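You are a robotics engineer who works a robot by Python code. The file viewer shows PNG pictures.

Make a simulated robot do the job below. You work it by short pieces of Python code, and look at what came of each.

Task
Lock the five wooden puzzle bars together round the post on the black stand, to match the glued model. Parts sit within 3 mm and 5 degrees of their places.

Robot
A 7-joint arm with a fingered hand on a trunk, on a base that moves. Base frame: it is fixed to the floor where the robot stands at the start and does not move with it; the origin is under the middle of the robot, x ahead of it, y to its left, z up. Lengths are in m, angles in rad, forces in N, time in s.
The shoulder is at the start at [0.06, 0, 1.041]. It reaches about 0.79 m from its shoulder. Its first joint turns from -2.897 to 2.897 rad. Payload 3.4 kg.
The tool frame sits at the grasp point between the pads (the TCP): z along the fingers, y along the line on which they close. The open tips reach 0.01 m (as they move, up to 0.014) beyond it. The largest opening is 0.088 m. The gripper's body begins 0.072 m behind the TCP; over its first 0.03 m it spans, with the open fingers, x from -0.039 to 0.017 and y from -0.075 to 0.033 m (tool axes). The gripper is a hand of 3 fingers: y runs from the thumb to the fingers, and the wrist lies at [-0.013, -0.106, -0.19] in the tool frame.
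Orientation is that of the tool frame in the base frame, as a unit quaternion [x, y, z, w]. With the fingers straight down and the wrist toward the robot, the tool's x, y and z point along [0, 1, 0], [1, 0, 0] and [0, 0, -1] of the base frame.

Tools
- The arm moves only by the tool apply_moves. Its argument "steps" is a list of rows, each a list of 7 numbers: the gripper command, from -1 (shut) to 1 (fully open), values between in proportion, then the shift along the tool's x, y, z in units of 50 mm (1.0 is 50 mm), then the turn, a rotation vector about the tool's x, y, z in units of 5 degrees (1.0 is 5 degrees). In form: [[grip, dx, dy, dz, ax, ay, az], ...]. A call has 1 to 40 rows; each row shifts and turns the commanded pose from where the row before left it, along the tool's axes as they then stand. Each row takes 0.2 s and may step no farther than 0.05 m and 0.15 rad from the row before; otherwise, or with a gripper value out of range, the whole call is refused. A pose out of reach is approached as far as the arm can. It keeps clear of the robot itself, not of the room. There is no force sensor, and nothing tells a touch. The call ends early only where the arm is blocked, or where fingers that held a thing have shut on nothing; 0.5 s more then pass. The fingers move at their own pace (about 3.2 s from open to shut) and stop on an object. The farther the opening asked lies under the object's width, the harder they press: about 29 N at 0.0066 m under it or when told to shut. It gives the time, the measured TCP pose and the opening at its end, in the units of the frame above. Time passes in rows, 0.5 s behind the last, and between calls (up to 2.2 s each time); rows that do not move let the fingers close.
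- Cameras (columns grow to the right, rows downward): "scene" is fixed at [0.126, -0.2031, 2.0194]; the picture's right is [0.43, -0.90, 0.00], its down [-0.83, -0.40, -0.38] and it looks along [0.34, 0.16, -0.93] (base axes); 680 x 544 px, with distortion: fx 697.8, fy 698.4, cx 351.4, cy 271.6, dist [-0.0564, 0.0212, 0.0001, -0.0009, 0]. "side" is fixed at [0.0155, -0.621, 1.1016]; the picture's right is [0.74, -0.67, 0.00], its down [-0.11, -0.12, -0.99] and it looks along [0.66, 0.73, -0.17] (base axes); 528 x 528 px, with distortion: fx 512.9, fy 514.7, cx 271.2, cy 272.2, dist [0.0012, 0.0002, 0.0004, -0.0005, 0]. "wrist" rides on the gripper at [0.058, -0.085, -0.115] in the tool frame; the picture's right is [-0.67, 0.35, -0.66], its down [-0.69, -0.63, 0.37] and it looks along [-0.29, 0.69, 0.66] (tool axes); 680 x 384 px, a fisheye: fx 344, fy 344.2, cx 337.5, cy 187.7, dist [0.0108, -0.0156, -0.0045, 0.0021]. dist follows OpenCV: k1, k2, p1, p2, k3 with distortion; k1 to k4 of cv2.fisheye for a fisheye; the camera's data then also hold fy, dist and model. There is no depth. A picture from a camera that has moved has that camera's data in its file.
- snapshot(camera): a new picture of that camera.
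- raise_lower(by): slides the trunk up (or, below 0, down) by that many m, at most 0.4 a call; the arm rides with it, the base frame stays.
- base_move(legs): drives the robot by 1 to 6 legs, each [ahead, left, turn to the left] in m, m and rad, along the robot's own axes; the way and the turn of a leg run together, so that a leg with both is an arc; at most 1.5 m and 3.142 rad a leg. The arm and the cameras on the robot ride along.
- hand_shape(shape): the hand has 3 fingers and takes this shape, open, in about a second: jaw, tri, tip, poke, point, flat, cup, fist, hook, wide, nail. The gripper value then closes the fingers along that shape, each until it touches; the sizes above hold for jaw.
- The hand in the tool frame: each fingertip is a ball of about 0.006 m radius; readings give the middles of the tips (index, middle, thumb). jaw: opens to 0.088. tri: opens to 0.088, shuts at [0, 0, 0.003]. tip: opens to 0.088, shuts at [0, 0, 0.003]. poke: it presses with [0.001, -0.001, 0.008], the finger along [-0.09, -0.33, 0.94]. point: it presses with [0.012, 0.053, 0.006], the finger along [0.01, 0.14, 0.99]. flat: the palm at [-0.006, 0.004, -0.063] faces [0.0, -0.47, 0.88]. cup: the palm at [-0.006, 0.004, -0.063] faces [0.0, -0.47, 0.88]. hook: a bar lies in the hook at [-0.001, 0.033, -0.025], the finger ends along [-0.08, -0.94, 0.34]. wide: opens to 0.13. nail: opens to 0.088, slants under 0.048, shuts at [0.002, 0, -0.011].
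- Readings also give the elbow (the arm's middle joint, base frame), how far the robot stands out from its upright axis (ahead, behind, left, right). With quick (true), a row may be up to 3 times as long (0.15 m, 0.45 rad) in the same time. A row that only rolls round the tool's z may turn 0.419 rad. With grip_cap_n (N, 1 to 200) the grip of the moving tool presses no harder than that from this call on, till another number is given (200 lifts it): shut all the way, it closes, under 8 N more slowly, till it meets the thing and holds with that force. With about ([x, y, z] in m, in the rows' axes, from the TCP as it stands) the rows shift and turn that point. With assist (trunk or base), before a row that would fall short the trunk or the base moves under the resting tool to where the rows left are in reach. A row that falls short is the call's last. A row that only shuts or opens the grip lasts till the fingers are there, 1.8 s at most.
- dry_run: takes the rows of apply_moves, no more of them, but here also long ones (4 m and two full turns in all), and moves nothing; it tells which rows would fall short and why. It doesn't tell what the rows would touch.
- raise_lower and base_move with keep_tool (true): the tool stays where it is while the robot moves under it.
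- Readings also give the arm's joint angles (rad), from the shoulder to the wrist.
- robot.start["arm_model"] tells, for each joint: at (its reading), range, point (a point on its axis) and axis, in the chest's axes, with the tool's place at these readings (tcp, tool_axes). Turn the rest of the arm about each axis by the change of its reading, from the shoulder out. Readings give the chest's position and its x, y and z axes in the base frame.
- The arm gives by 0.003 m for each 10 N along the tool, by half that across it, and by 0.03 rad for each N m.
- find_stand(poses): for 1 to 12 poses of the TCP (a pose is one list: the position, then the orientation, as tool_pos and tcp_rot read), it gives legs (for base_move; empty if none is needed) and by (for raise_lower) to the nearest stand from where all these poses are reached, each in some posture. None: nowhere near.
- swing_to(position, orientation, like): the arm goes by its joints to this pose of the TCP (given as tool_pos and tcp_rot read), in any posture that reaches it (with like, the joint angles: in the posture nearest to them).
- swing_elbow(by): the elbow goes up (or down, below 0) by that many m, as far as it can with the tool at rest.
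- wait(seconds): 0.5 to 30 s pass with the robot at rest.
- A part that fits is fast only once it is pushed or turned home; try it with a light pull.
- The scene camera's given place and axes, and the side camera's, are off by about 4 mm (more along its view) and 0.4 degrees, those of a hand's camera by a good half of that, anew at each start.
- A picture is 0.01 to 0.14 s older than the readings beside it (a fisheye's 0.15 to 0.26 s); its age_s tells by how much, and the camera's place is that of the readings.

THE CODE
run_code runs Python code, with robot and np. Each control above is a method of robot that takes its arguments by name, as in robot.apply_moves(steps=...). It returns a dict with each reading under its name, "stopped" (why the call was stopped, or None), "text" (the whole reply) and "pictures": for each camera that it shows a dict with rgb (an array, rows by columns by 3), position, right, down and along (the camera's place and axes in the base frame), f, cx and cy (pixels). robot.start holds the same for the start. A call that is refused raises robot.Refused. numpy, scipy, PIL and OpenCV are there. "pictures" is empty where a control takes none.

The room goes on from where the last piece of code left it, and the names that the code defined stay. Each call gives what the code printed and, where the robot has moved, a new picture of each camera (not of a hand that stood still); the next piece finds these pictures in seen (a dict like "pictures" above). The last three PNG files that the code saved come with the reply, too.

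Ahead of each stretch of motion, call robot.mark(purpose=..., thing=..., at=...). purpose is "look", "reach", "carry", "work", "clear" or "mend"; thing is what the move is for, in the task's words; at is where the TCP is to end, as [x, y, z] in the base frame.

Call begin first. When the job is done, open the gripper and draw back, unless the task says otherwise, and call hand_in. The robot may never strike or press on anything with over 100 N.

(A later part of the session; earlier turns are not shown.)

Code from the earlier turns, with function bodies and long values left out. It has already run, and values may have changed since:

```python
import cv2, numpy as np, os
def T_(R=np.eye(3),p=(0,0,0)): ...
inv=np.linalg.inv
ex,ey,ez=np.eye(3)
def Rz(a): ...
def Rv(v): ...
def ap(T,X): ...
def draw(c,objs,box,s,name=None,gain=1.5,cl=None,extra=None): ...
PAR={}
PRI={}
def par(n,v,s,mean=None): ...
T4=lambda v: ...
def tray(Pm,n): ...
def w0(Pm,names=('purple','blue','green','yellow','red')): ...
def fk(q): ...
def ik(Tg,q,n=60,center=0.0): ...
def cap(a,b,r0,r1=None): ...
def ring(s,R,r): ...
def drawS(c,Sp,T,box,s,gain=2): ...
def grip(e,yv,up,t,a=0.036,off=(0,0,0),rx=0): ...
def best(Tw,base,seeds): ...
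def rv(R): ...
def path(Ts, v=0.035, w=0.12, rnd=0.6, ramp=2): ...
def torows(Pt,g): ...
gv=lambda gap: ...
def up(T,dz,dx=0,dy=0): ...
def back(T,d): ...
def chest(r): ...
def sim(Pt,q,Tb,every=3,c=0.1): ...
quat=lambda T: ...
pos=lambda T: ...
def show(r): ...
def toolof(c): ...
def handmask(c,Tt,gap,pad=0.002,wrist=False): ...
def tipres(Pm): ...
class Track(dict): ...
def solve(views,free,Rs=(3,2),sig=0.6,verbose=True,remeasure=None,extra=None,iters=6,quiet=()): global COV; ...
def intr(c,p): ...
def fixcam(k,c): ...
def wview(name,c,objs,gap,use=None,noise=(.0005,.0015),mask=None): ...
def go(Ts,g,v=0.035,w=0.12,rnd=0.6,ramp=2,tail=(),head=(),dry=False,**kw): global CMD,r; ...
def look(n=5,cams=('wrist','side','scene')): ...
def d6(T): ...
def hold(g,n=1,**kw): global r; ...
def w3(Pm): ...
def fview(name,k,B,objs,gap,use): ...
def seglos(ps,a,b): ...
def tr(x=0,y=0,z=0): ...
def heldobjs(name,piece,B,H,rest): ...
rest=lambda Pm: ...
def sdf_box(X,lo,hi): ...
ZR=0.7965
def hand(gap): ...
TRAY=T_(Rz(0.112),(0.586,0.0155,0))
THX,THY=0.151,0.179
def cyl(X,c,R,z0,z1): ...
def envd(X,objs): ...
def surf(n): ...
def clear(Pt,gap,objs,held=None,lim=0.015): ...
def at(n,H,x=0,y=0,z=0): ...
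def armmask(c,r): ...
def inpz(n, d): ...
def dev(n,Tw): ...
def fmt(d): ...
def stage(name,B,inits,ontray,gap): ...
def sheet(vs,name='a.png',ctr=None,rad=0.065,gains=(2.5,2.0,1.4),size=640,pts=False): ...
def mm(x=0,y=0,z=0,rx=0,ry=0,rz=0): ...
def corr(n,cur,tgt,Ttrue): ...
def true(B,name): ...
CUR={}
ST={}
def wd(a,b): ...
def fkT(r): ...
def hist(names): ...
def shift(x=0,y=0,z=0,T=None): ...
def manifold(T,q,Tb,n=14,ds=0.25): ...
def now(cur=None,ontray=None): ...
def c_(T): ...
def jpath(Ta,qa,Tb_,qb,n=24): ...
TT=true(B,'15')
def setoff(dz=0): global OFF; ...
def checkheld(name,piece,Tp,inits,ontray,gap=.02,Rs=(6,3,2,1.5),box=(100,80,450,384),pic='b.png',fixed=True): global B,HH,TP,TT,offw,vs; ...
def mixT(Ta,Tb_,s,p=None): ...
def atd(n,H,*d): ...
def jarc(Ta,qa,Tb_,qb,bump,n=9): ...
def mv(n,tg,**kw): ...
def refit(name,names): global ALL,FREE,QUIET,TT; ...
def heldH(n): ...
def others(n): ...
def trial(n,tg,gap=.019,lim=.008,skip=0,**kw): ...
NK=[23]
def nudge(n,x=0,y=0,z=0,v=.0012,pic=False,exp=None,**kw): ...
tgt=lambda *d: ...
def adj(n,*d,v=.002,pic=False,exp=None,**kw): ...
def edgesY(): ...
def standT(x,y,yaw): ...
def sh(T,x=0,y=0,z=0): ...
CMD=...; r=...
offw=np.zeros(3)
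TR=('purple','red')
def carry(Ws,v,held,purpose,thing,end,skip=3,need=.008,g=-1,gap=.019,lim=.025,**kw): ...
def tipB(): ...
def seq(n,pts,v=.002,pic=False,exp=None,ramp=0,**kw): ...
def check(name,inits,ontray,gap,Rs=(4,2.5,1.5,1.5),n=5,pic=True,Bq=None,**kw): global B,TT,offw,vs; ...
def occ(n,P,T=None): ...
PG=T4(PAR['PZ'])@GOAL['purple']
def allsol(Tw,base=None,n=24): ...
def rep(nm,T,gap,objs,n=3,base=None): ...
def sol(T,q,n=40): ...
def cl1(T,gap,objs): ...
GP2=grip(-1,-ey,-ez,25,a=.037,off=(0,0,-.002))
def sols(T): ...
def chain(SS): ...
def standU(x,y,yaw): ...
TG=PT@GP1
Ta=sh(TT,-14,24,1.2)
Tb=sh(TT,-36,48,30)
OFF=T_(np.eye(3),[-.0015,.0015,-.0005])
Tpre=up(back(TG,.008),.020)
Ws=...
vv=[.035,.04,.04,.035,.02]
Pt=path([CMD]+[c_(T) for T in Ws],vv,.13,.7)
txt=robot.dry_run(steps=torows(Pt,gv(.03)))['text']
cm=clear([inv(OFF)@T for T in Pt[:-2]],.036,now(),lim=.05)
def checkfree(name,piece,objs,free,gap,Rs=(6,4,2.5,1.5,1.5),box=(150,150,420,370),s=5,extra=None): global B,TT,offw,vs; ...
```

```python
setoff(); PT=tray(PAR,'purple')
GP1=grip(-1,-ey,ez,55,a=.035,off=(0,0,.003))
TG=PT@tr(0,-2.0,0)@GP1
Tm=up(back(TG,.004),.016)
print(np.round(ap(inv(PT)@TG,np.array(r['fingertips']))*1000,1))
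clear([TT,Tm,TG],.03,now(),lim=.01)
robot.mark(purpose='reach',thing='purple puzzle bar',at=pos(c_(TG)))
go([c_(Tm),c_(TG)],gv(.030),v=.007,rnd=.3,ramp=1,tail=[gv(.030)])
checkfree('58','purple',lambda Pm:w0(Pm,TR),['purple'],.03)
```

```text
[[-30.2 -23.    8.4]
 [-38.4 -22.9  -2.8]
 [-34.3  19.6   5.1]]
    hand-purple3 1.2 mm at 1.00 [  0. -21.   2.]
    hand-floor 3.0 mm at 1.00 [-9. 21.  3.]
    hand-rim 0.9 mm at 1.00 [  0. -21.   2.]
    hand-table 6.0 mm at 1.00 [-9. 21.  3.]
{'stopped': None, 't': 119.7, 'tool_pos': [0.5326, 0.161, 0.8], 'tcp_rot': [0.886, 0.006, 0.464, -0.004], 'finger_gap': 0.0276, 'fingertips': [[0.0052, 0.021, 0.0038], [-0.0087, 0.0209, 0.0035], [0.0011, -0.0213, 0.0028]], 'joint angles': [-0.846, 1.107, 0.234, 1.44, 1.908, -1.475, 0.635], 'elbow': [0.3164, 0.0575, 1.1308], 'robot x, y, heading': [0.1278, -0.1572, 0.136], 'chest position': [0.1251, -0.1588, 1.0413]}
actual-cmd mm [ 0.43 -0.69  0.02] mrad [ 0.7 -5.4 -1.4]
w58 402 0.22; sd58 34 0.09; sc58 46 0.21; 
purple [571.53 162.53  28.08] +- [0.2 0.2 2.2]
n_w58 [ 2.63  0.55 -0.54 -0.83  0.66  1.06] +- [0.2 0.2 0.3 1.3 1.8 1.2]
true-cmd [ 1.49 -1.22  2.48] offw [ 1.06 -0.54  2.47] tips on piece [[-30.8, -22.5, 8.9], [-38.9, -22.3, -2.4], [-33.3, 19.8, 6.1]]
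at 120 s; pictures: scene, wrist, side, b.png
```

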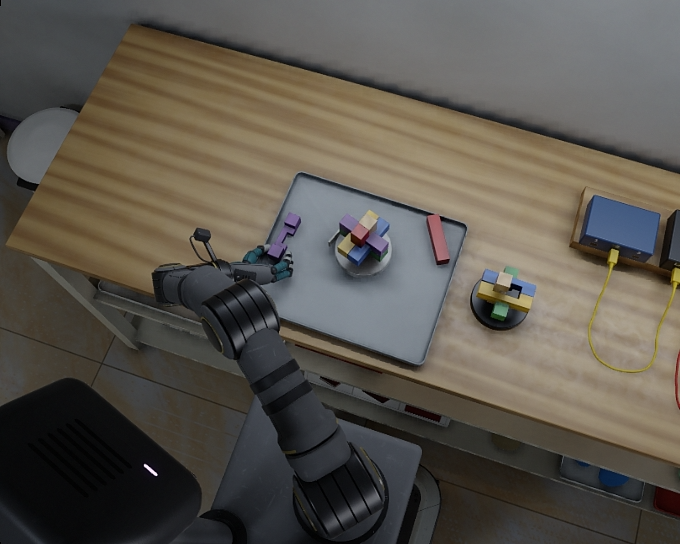

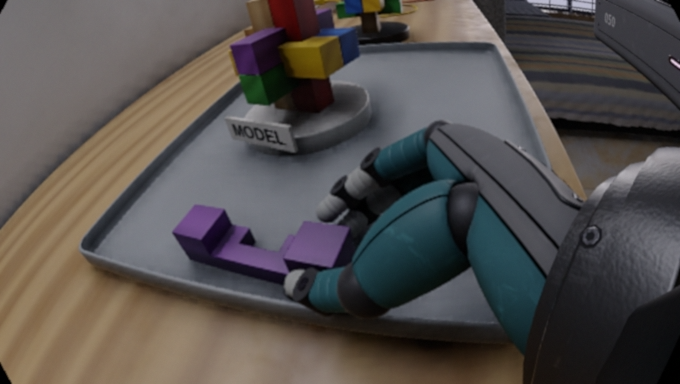

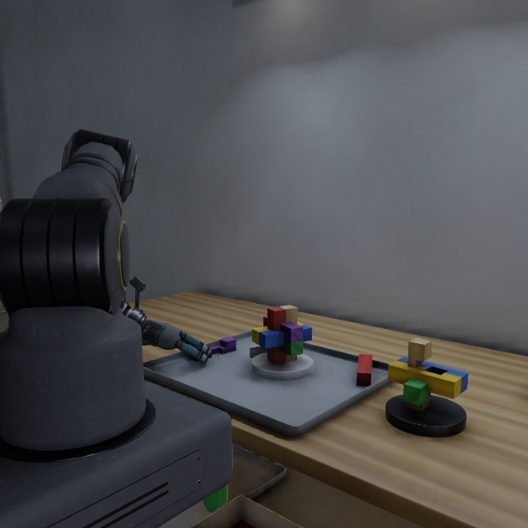

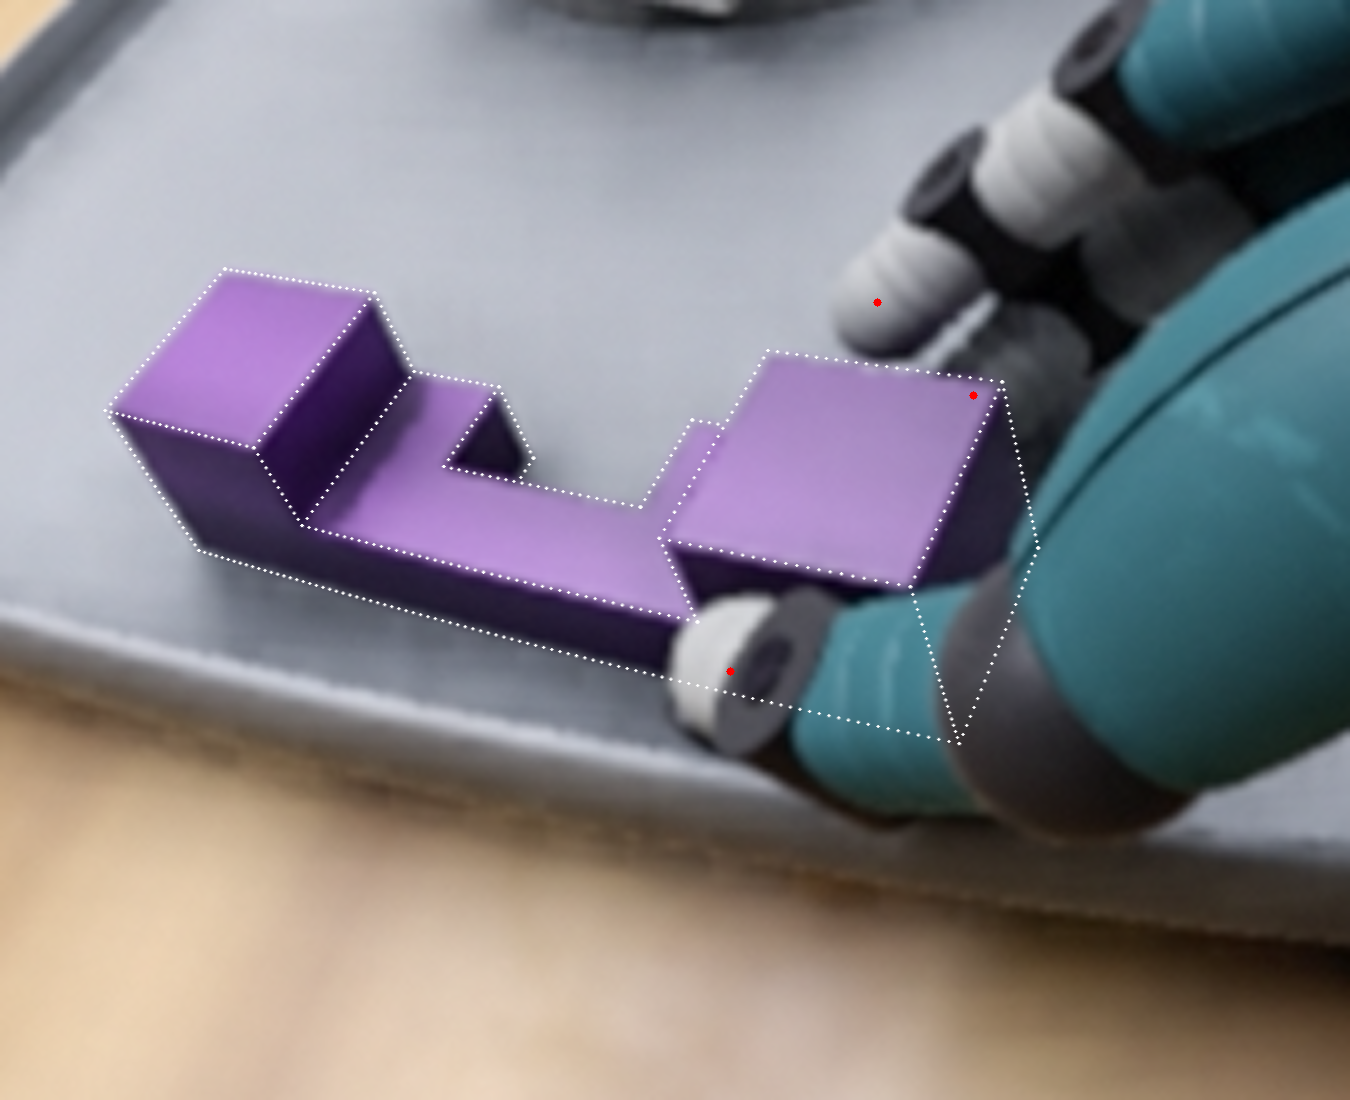

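```python
hold(-1,1,grip_cap_n=15)
TR=('red',)
checkheld('59','purple',tray(PAR,'purple')@T_(Rz(.03),(0,-.001,0)),CUR,TR,box=(130,130,430,370))
print(np.round(d6(inv(tray(PAR,'purple'))@TP),2))
```

```text
{'stopped': None, 't': 121.1, 'tool_pos': [0.5329, 0.1605, 0.7994], 'tcp_rot': [0.885, 0.008, 0.465, -0.001], 'finger_gap': 0.0197, 'fingertips': [[0.0046, 0.0152, 0.0029], [-0.0086, 0.0179, 0.0034], [-0.0003, -0.0149, 0.0023]], 'joint angles': [-0.848, 1.108, 0.234, 1.438, 1.908, -1.477, 0.634], 'elbow': [0.3141, 0.0572, 1.1289], 'robot x, y, heading': [0.1279, -0.1572, 0.136], 'chest position': [0.1252, -0.1587, 1.0412]}
actual-cmd mm [ 0.32 -0.92 -0.09] mrad [-2.4 -5.9 -1.1]
w59 417 0.18; sd59 31 0.10; sc59 41 0.32; 
h_59 [-0.49 -0.77 -0.37  6.6  -0.5  20.11] +- [0.2 0.2 0.2 4.3 4.1 3. ]
true-cmd [ 1.52 -1.23  0.55] tips on piece [[-32.0, -13.3, 7.5], [-39.2, -15.6, -3.6], [-33.3, 16.9, 3.5]]
[-0.47 -1.79 -0.37  0.38 -0.02  2.87]
at 121 s; pictures: scene, wrist, side, b.png
```

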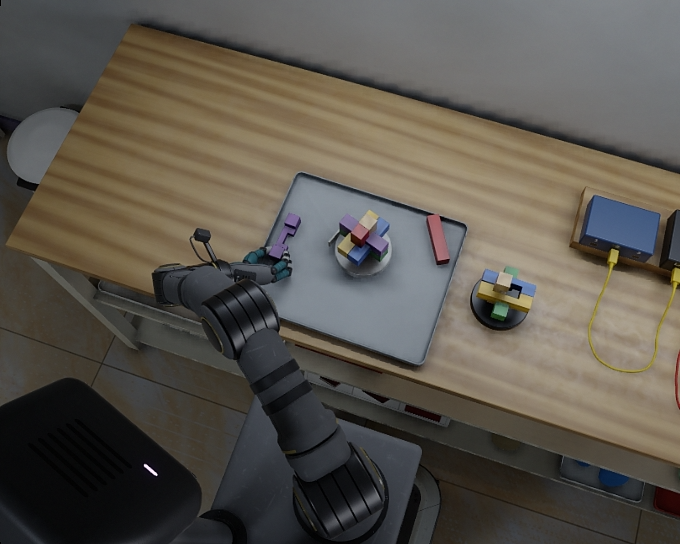

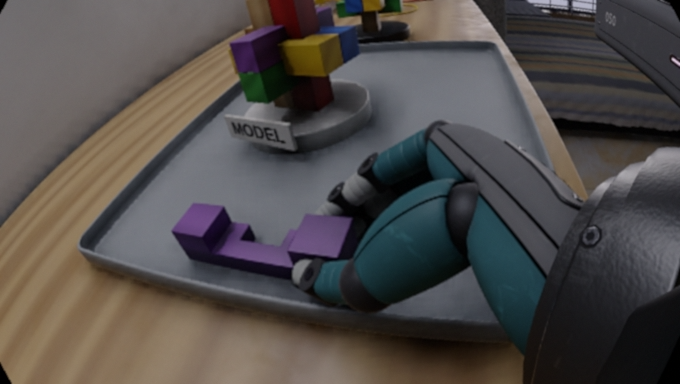

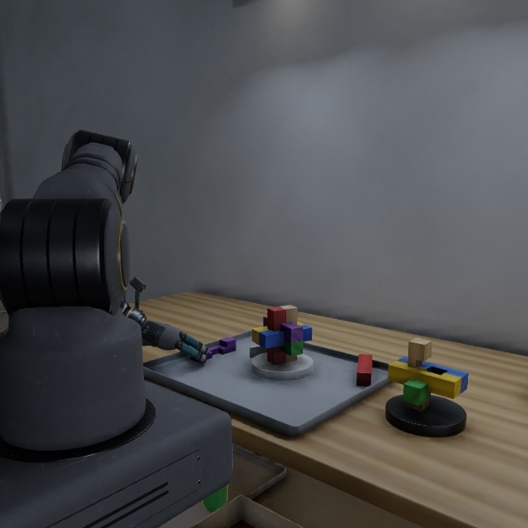

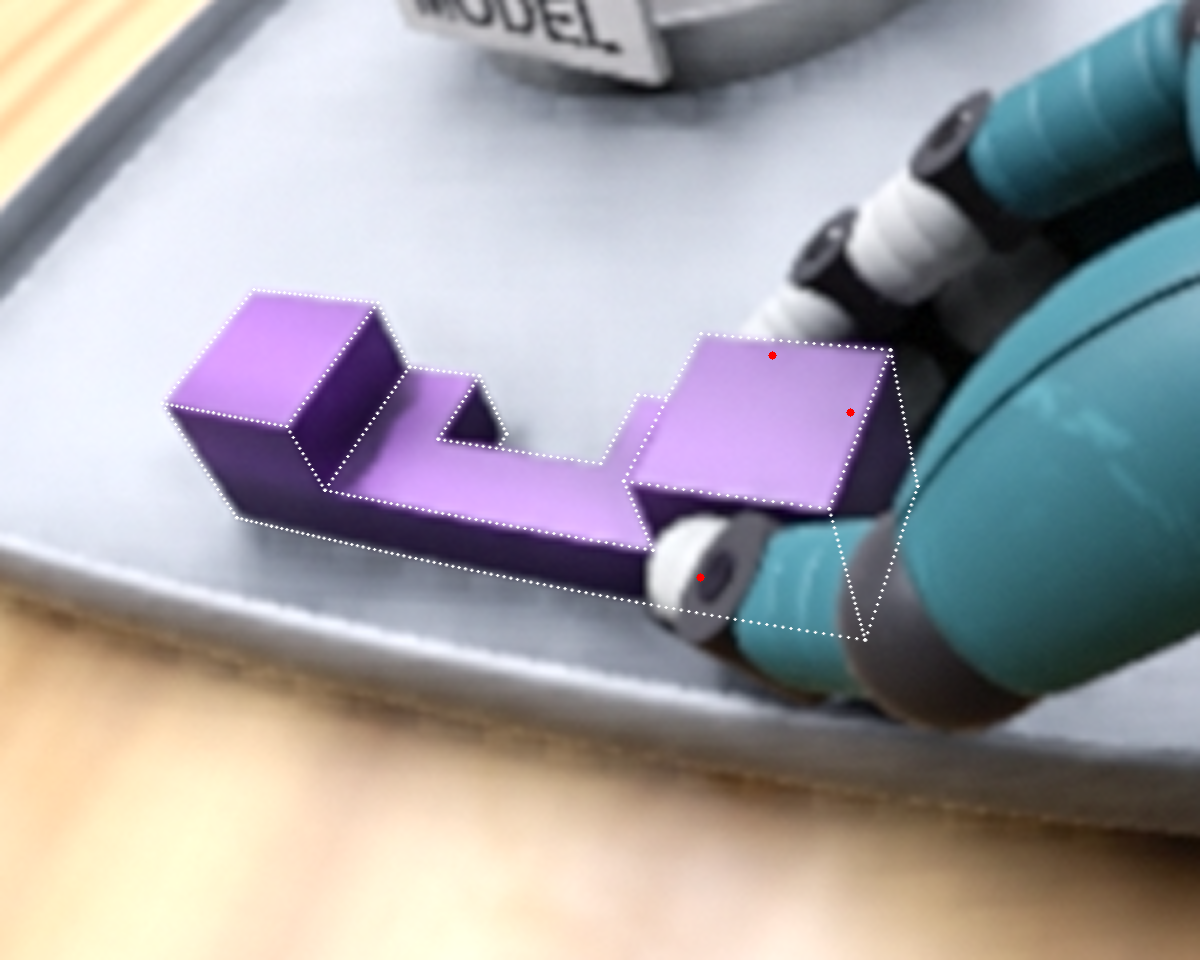

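```python
Cb=chest(r); q0=np.array(r['joint angles']); H1=HH.copy()
for x,y in [(.50,-.10),(.515,-.10),(.53,-.105),(.50,-.06)]:
    for yaw in (-.9,-.7,-.5,-.3,-.1):
        PS=standT(x,y,yaw); q1,m1=sol(PS@inv(H1),[.4,.9,.6,1.5,2.6,-1.8,-.8]); q2,m2=sol(PS@GP2,[-.2,.7,.5,2.3,1.8,-1.6,1.2])
        c1=cl1(PS@inv(H1),.04,now()); c2=cl1(PS@GP2,.04,now())
        print(x,y,yaw,'m %.2f %.2f'%(m1,m2),q1.round(1),q2.round(1),'%.0f %s %.0f %s'%(c1[0]*1e3,c1[1],c2[0]*1e3,c2[1]))
PS=standT(.505,-.10,-.45); TS=PS@inv(H1); setoff()
TSp=up(TS,.012)
Ws=[up(TT,.028,0,-.002),mixT(TT,TSp,.22,(.52,.135,.885)),mixT(TT,TSp,.58,(.495,.04,.925)),mixT(TT,TSp,.92,(.50,-.065,.915)),TSp]
vv=[.012,.03,.035,.035,.02]
Pt=path([CMD]+[c_(T) for T in Ws],vv,.11,.7); print(len(Pt),robot.dry_run(steps=torows(Pt,-1))['text'])
clear([inv(OFF)@T for T in Pt[4:]],.019,now(),('purple',H1),lim=.04); _=sim(Pt,q0,Cb)
```

```text
0.5 -0.1 -0.9 m 0.06 0.34 [ 0.7  1.2  1.1  1.5  2.5 -1.9 -0.2] [-0.4  0.8  0.2  1.9  2.3 -1.7  1. ] 70 rim 61 rim
0.5 -0.1 -0.7 m 0.05 0.44 [ 0.6  1.1  1.   1.4  2.5 -2.  -0.4] [-0.4  0.7  0.2  2.   2.2 -1.6  1.1] 72 rim 62 rim
0.5 -0.1 -0.5 m 0.07 0.38 [ 0.5  1.   0.8  1.5  2.5 -1.9 -0.6] [-0.5  0.7  0.2  2.2  2.  -1.5  1.1] 60 purple9 62 rim
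0.5 -0.1 -0.3 m 0.12 0.22 [ 0.4  0.9  0.7  1.5  2.5 -1.9 -0.8] [-0.5  0.6  0.2  2.4  1.8 -1.4  1.1] 38 post5 63 rim
0.5 -0.1 -0.1 m 0.17 0.06 [ 0.3  0.9  0.7  1.6  2.4 -1.8 -0.9] [-0.5  0.6  0.2  2.5  1.6 -1.3  1.2] 20 post5 65 rim
0.515 -0.1 -0.9 m 0.03 0.34 [ 0.7  1.2  1.1  1.4  2.5 -2.  -0.2] [-0.4  0.8  0.2  1.8  2.3 -1.7  1. ] 70 purple9 64 blue8
0.515 -0.1 -0.7 m 0.02 0.44 [ 0.5  1.1  0.9  1.3  2.5 -2.  -0.4] [-0.4  0.8  0.2  2.   2.1 -1.6  1. ] 65 purple9 66 rim
0.515 -0.1 -0.5 m 0.04 0.42 [ 0.4  1.   0.8  1.4  2.5 -2.  -0.6] [-0.5  0.7  0.2  2.1  2.  -1.5  1. ] 61 purple9 66 rim
0.515 -0.1 -0.3 m 0.09 0.25 [ 0.3  1.   0.7  1.4  2.5 -1.9 -0.8] [-0.5  0.6  0.2  2.3  1.8 -1.4  1.1] 42 post5 67 rim
0.515 -0.1 -0.1 m 0.15 0.10 [ 0.2  0.9  0.6  1.5  2.4 -1.9 -0.9] [-0.5  0.6  0.2  2.5  1.6 -1.3  1.2] 21 post5 69 rim
0.53 -0.105 -0.9 m -0.00 0.34 [ 0.6  1.2  1.   1.3  2.5 -2.  -0.3] [-0.4  0.8  0.2  1.8  2.2 -1.7  1. ] 66 purple9 50 blue8
0.53 -0.105 -0.7 m -0.00 0.45 [ 0.5  1.1  0.9  1.2  2.5 -2.  -0.5] [-0.4  0.8  0.2  1.9  2.1 -1.6  1. ] 61 purple9 65 purple9
0.53 -0.105 -0.5 m 0.02 0.45 [ 0.4  1.1  0.8  1.3  2.5 -2.  -0.7] [-0.4  0.7  0.2  2.1  2.  -1.5  1. ] 57 purple9 69 purple9
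0.53 -0.105 -0.3 m 0.07 0.28 [ 0.3  1.   0.7  1.3  2.5 -1.9 -0.9] [-0.5  0.6  0.2  2.3  1.8 -1.4  1.1] 53 post5 70 rim
0.53 -0.105 -0.1 m 0.14 0.12 [ 0.2  0.9  0.6  1.4  2.4 -1.9 -1. ] [-0.4  0.6  0.2  2.4  1.6 -1.3  1.2] 28 post5 67 rim
0.5 -0.06 -0.9 m 0.06 0.27 [ 0.7  1.2  1.2  1.4  2.5 -2.  -0.1] [-0.5  0.9  0.2  1.7  2.3 -1.7  1. ] 54 purple9 55 blue8
0.5 -0.06 -0.7 m 0.03 0.38 [ 0.5  1.2  1.   1.4  2.5 -2.  -0.3] [-0.5  0.8  0.2  1.9  2.2 -1.6  1. ] 49 purple9 59 blue8
0.5 -0.06 -0.5 m 0.04 0.47 [ 0.4  1.1  0.9  1.4  2.5 -2.  -0.5] [-0.6  0.7  0.2  2.1  2.1 -1.5  1. ] 32 post5 61 blue8
0.5 -0.06 -0.3 m 0.07 0.34 [ 0.3  1.   0.8  1.4  2.5 -1.9 -0.7] [-0.6  0.7  0.2  2.2  1.9 -1.4  1.1] 16 post5 64 blue8
0.5 -0.06 -0.1 m 0.12 0.18 [ 0.2  0.9  0.7  1.5  2.4 -1.9 -0.8] [-0.6  0.6  0.2  2.4  1.7 -1.4  1.1] 16 post5 66 rim
22 every row is in reach
fingertips at the last pose, as now bent (base frame): [[0.504, -0.115, 0.875], [0.494, -0.111, 0.882], [0.515, -0.085, 0.876]]
    hand-rim 38.9 mm at 0.00 [  0. -16.   2.]
    piece-table 15.0 mm at 1.00 [ 48. -12. -12.]
    piece-floor 12.0 mm at 1.00 [ 48. -12. -12.]
    piece-rim 33.7 mm at 0.00 [ 45.  12. -12.]
    piece-mstand 30.4 mm at 0.27 [ 48. -12. -12.]
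    piece-purple9 34.8 mm at 0.31 [ 48. -12.  12.]
    piece-green6 37.3 mm at 0.31 [ 48. -12.  12.]
    piece-yellow7 7.4 mm at 0.40 [ 48. -12.  12.]
    piece-red10 33.6 mm at 0.42 [ 48. -12.  12.]
    piece-blue8 14.7 mm at 0.48 [ 48. -12.  12.]
0 [-0.85  1.11  0.23  1.44  1.91 -1.47  0.63] 0.0
3 [-0.84  1.03  0.24  1.49  1.93 -1.48  0.6 ] 0.0
6 [-0.68  0.8   0.36  1.58  2.12 -1.48  0.35] 0.0
9 [-0.4   0.64  0.53  1.65  2.34 -1.51  0.08] 0.0
12 [-0.07  0.58  0.71  1.68  2.52 -1.6  -0.18] 0.0
15 [ 0.24  0.68  0.84  1.64  2.58 -1.74 -0.4 ] 0.0
18 [ 0.4   0.86  0.86  1.52  2.56 -1.91 -0.57] 0.0
21 [ 0.43  0.98  0.81  1.44  2.52 -1.95 -0.65] 0.0
at 121 s; pictures: scene, wrist, side
```

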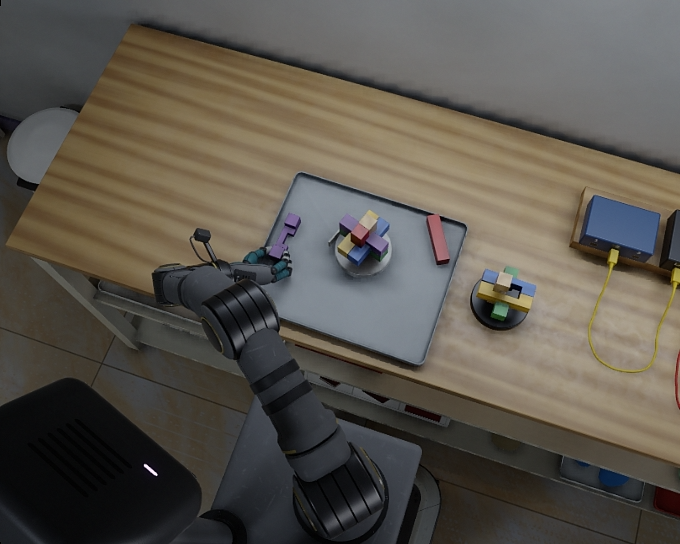

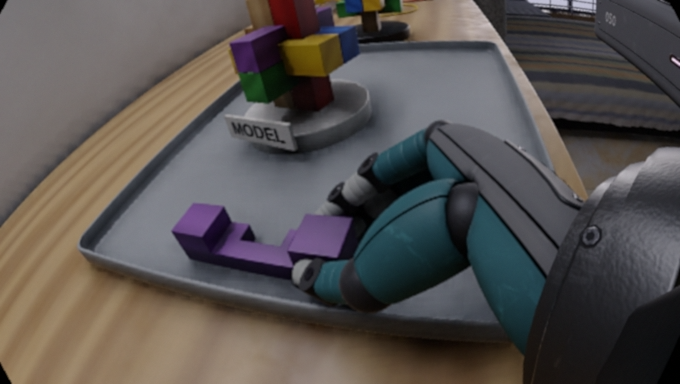

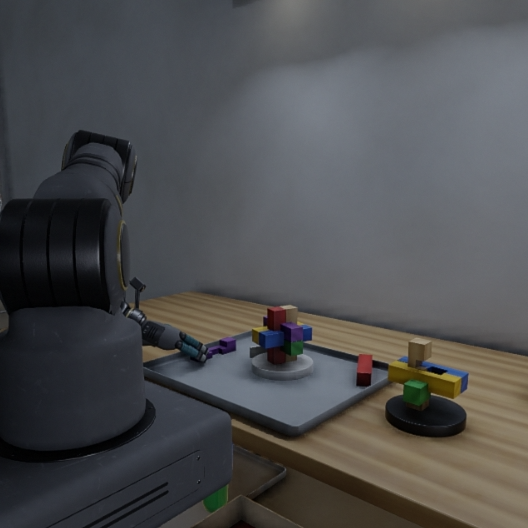

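```python
PS=standT(.508,-.108,-.3); TS=PS@inv(H1)
TSp=up(TS,.010)
Ws=[up(TT,.028,0,-.002),mixT(TT,TSp,.24,(.505,.135,.89)),mixT(TT,TSp,.6,(.475,.04,.93)),mixT(TT,TSp,.92,(.493,-.07,.917)),TSp]
vv=[.012,.03,.035,.035,.018]
Pt=path([CMD]+[c_(T) for T in Ws],vv,.11,.7)
ex_=[c_(TS),c_(TS@T_(Rv([0,-.07,0]),(0,0,0))),c_(TS@T_(Rv([0,.07,0]),(0,0,0))),c_(TS@T_(Rv([.07,0,0]),(0,0,0))),c_(TS@T_(Rv([-.07,0,0]),(0,0,0))),c_(TS),c_(PS@GP2),c_(up(PS@GP2,.03)),c_(sh(PG@GP2,0,-25,55)),c_(sh(PG@GP2,0,-15,0)),c_(PG@GP2)]
print(len(Pt),robot.dry_run(steps=torows(Pt+ex_,-1))['text'])
cm=clear([inv(OFF)@T for T in Pt[5:-3]],.019,now(),('purple',H1),lim=.04)
```

```text
23 every row is in reach
fingertips at the last pose, as now bent (base frame): [[0.679, -0.267, 0.855], [0.667, -0.27, 0.86], [0.671, -0.237, 0.857]]
    piece-yellow7 25.3 mm at 0.38 [ 48. -12.  12.]
    piece-blue8 33.2 mm at 0.48 [ 48. -12.  12.]
    piece-floor 32.0 mm at 1.00 [ 48. -12. -12.]
    piece-table 35.0 mm at 1.00 [ 48. -12. -12.]
at 121 s; pictures: scene, wrist, side
```

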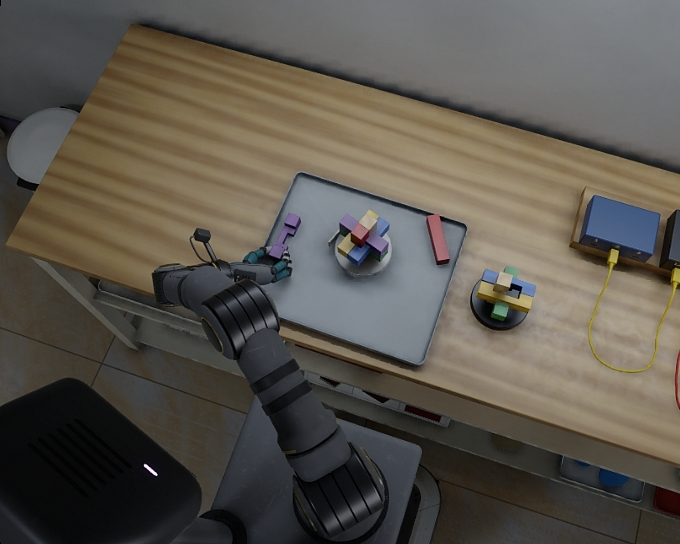

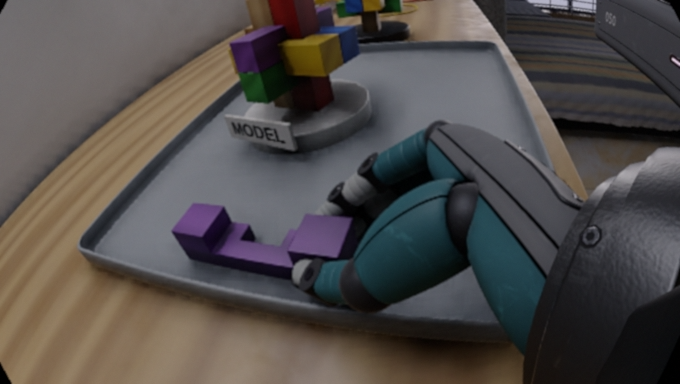

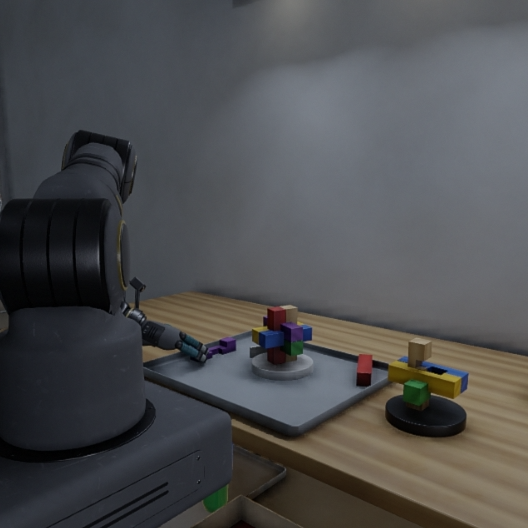

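```python
robot.mark(purpose='carry',thing='purple puzzle bar',at=pos(c_(TS)))
go([c_(T) for T in Ws],-1,v=vv,w=.11,rnd=.7,tail=[-1])
checkheld('60','purple',lambda T:T@H1,CUR,TR,box=(130,130,430,370),Rs=(9,6,3,2,1.5))
print('in hand',d6(inv(H1)@HH)); print('vs standing',np.round((TP-PS)[:3,3]*1000,2),np.round(np.degrees(rv(TP[:3,:3]@PS[:3,:3].T)),2))
```

```text
{'stopped': None, 't': 126.1, 'tool_pos': [0.5116, -0.1059, 0.8774], 'tcp_rot': [0.943, -0.148, -0.299, -0.012], 'finger_gap': 0.0197, 'fingertips': [[0.0047, 0.016, 0.0035], [-0.0083, 0.0171, 0.003], [-0.0003, -0.0149, 0.0023]], 'joint angles': [0.099, 0.812, 0.339, 1.466, 2.67, -1.81, -0.97], 'elbow': [0.3981, -0.1362, 1.1987], 'robot x, y, heading': [0.1278, -0.1572, 0.136], 'chest position': [0.1259, -0.1597, 1.0414]}
actual-cmd mm [ 3.31 -0.1   0.61] mrad [-0.3  0.2  2.2]
w60 243 0.21; sd60 99 0.18; sc60 0 -1.00; 
h_60 [  0.87  -0.23   0.42 -17.18 -11.7   -1.34] +- [0.3 0.3 0.2 5.4 3.6 4. ]
true-cmd [ 4.88 -0.54  0.69] tips on piece [[-31.7, -14.1, 7.3], [-39.7, -14.6, -3.0], [-33.6, 17.0, 4.2]]
in hand [ 0.32 -0.23  0.05 -0.97 -0.7  -0.11]
vs standing [3.32 0.46 9.82] [-0.29 -0.61  1.11]
at 126 s; pictures: scene, wrist, side, b.png
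```

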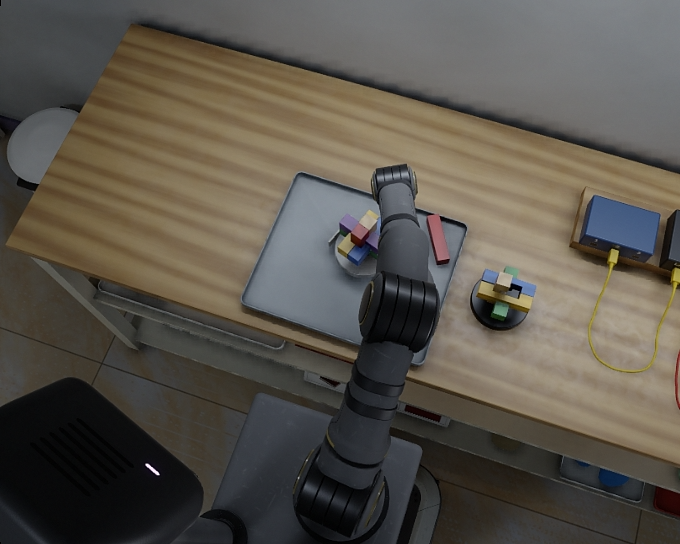

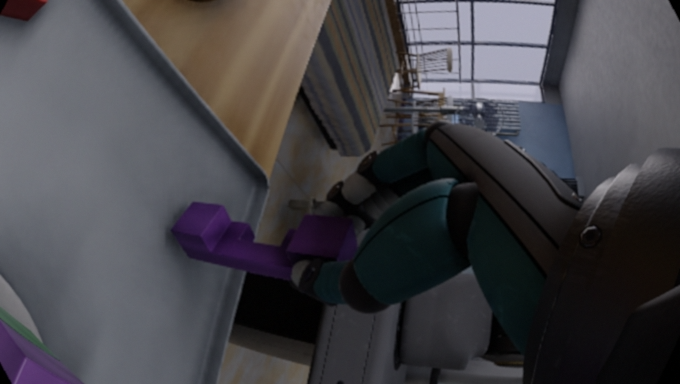

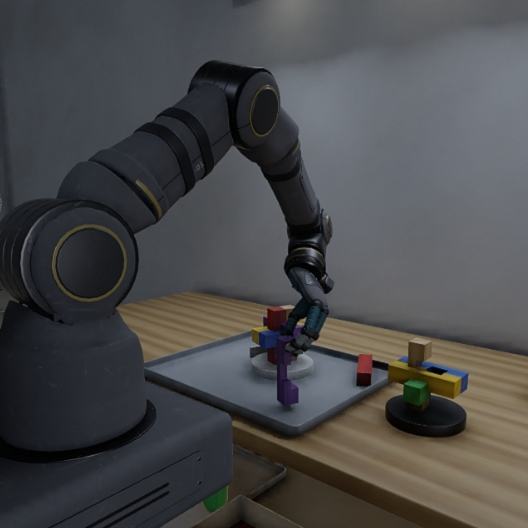

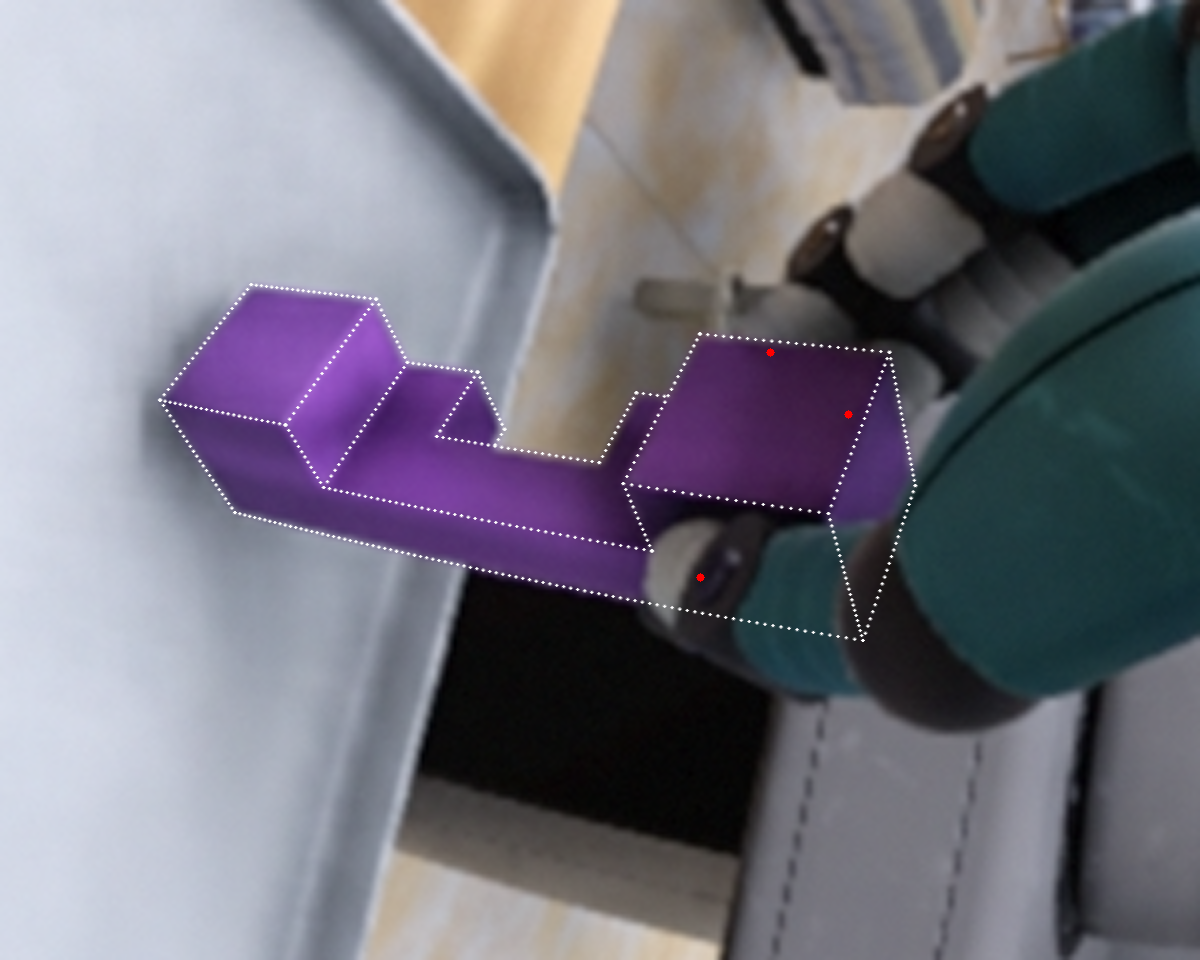

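```python
T1=up(CMD,-.0102)
robot.mark(purpose='carry',thing='purple puzzle bar',at=pos(T1))
go([T1],-1,v=.0035,ramp=1,tail=[-1])
checkheld('61','purple',lambda T:T@HH,CUR,TR,box=(130,130,430,370),Rs=(4,3,2,1.5))
print('in hand',d6(inv(H1)@HH)); print('vs standing',np.round((TP-PS)[:3,3]*1000,2),np.round(np.degrees(rv(TP[:3,:3]@PS[:3,:3].T)),2))
```

```text
{'stopped': None, 't': 127.7, 'tool_pos': [0.5136, -0.1069, 0.8671], 'tcp_rot': [0.943, -0.147, -0.297, -0.013], 'finger_gap': 0.0198, 'fingertips': [[0.0047, 0.016, 0.0035], [-0.0094, 0.0168, 0.003], [-0.0003, -0.0149, 0.0023]], 'joint angles': [0.099, 0.833, 0.337, 1.468, 2.665, -1.789, -0.962], 'elbow': [0.4013, -0.1321, 1.1909], 'robot x, y, heading': [0.1278, -0.1572, 0.136], 'chest position': [0.1257, -0.1598, 1.0415]}
actual-cmd mm [ 2.62 -0.99  1.59] mrad [-2.9 -1.7  0.3]
w61 236 0.19; sd61 104 0.11; sc61 0 -1.00; 
h_61 [ 0.48  0.31  0.22 -0.42  8.03  0.87] +- [0.3 0.3 0.2 5.9 3.8 4. ]
true-cmd [ 4.56 -1.29  0.76] tips on piece [[-31.3, -14.1, 7.2], [-39.8, -14.3, -4.1], [-33.2, 17.0, 4.0]]
in hand [-0.11 -0.14 -0.01 -0.92 -0.29 -0.02]
vs standing [ 3.01 -0.32  0.12] [-0.3  -0.31  1.01]
at 128 s; pictures: scene, wrist, side, b.png
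```

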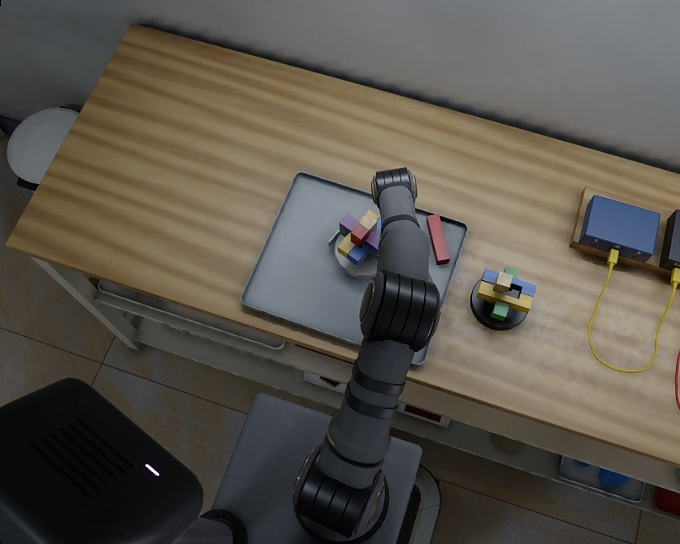

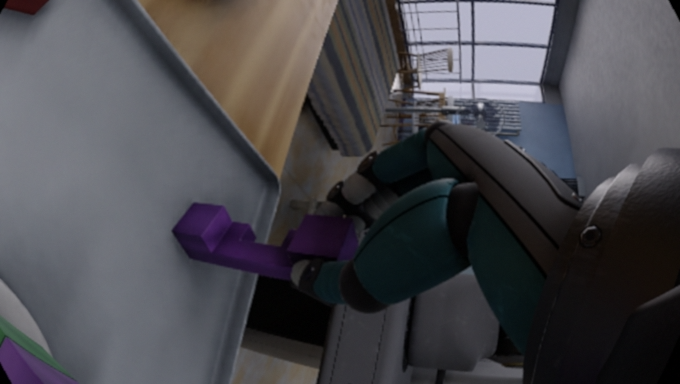

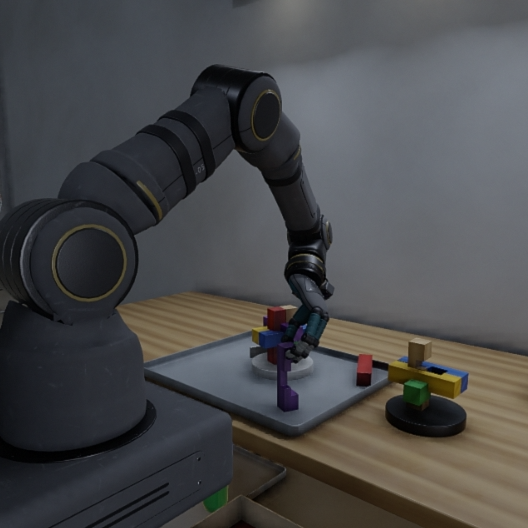

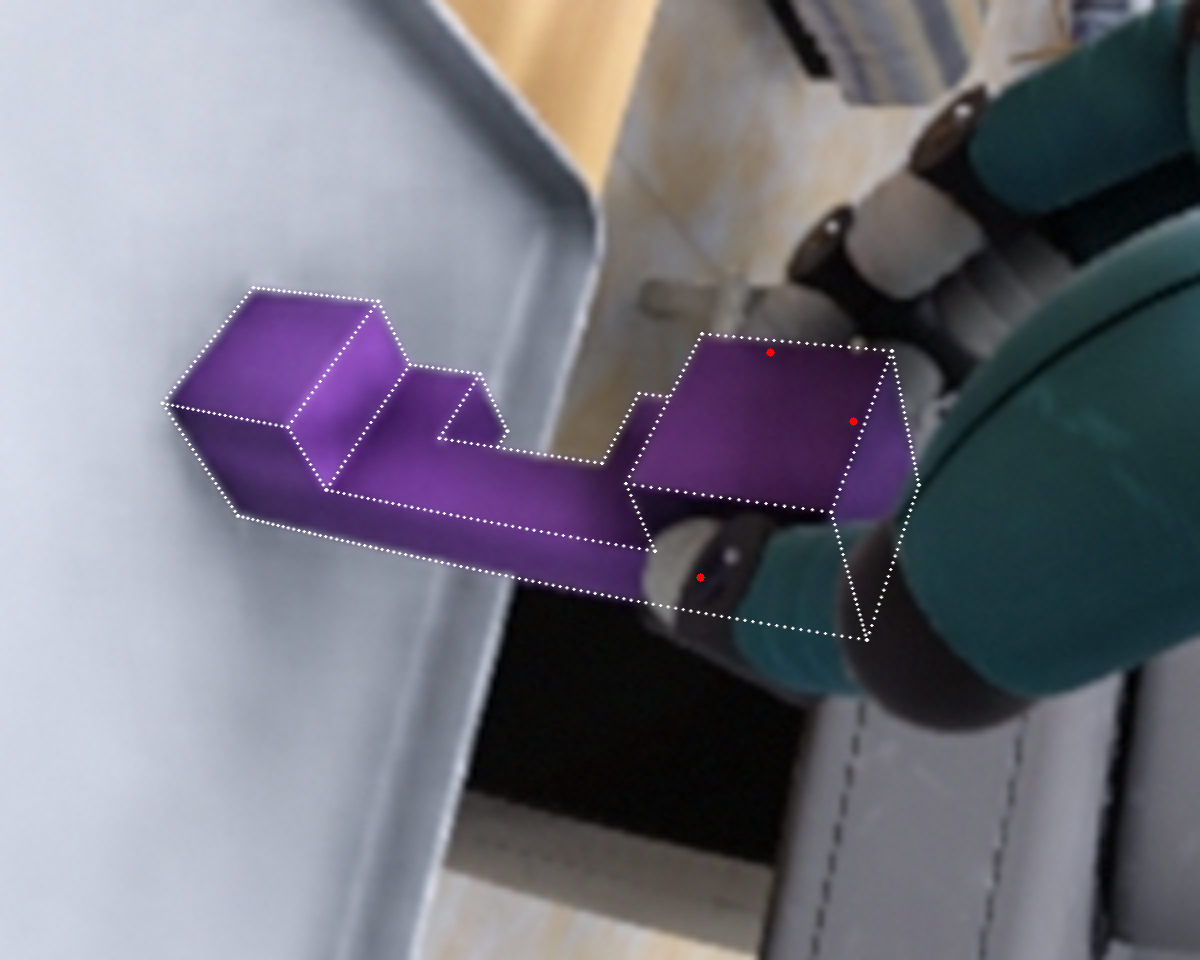

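```python
robot.mark(purpose='clear',thing='purple puzzle bar',at=pos(CMD))
hold(-1,1,grip_cap_n=3)
hold(gv(.044),1)
par('ps',[TP[0,3],TP[1,3],-.3+.018],[.004,.004,.08])
def pso(Pm): return [('purple',standT(*Pm['ps']))]+[(n,T4(Pm['PZ'])@inpz(n,d)) for n,d in CUR.items()]+w0(Pm,TR)
checkfree('62','purple',pso,['ps'],.044)
```

```text
{'stopped': None, 't': 128.6, 'tool_pos': [0.5136, -0.1069, 0.8671], 'tcp_rot': [0.943, -0.147, -0.297, -0.013], 'finger_gap': 0.0208, 'fingertips': [[0.0047, 0.016, 0.0035], [-0.0094, 0.0168, 0.003], [-0.0011, -0.0154, 0.0017]], 'joint angles': [0.099, 0.831, 0.337, 1.468, 2.665, -1.789, -0.962], 'elbow': [0.4013, -0.1321, 1.1909], 'robot x, y, heading': [0.1278, -0.1572, 0.136], 'chest position': [0.1257, -0.1598, 1.0414]}
{'stopped': None, 't': 130.1, 'tool_pos': [0.5127, -0.1071, 0.8667], 'tcp_rot': [0.943, -0.147, -0.297, -0.013], 'finger_gap': 0.0417, 'fingertips': [[0.0048, 0.027, 0.0051], [-0.0097, 0.0282, 0.003], [-0.0005, -0.0273, 0.0028]], 'joint angles': [0.099, 0.833, 0.337, 1.468, 2.665, -1.787, -0.962], 'elbow': [0.4008, -0.1323, 1.1898], 'robot x, y, heading': [0.1278, -0.1572, 0.136], 'chest position': [0.1259, -0.1597, 1.0414]}
actual-cmd mm [ 0.73 -1.48 -0.25] mrad [ 0.2 -1.6  0.7]
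w62 262 0.22; sd62 101 0.20; sc62 0 -1.00; 
ps [ 511.24 -107.73 -298.07] +- [0.2 0.2 6.3]
n_w62 [ 3.07 -1.33 -2.13 -0.74 -2.24  0.72] +- [0.1 0.1 0.2 1.8 1.8 1.5]
true-cmd [ 4.69 -1.28 -0.33] offw [ 3.96  0.19 -0.07] tips on piece [[-29.7, -25.5, 6.5], [-39.8, -26.2, -4.3], [-31.2, 29.0, 3.1]]
at 130 s; pictures: scene, wrist, side, b.png
```

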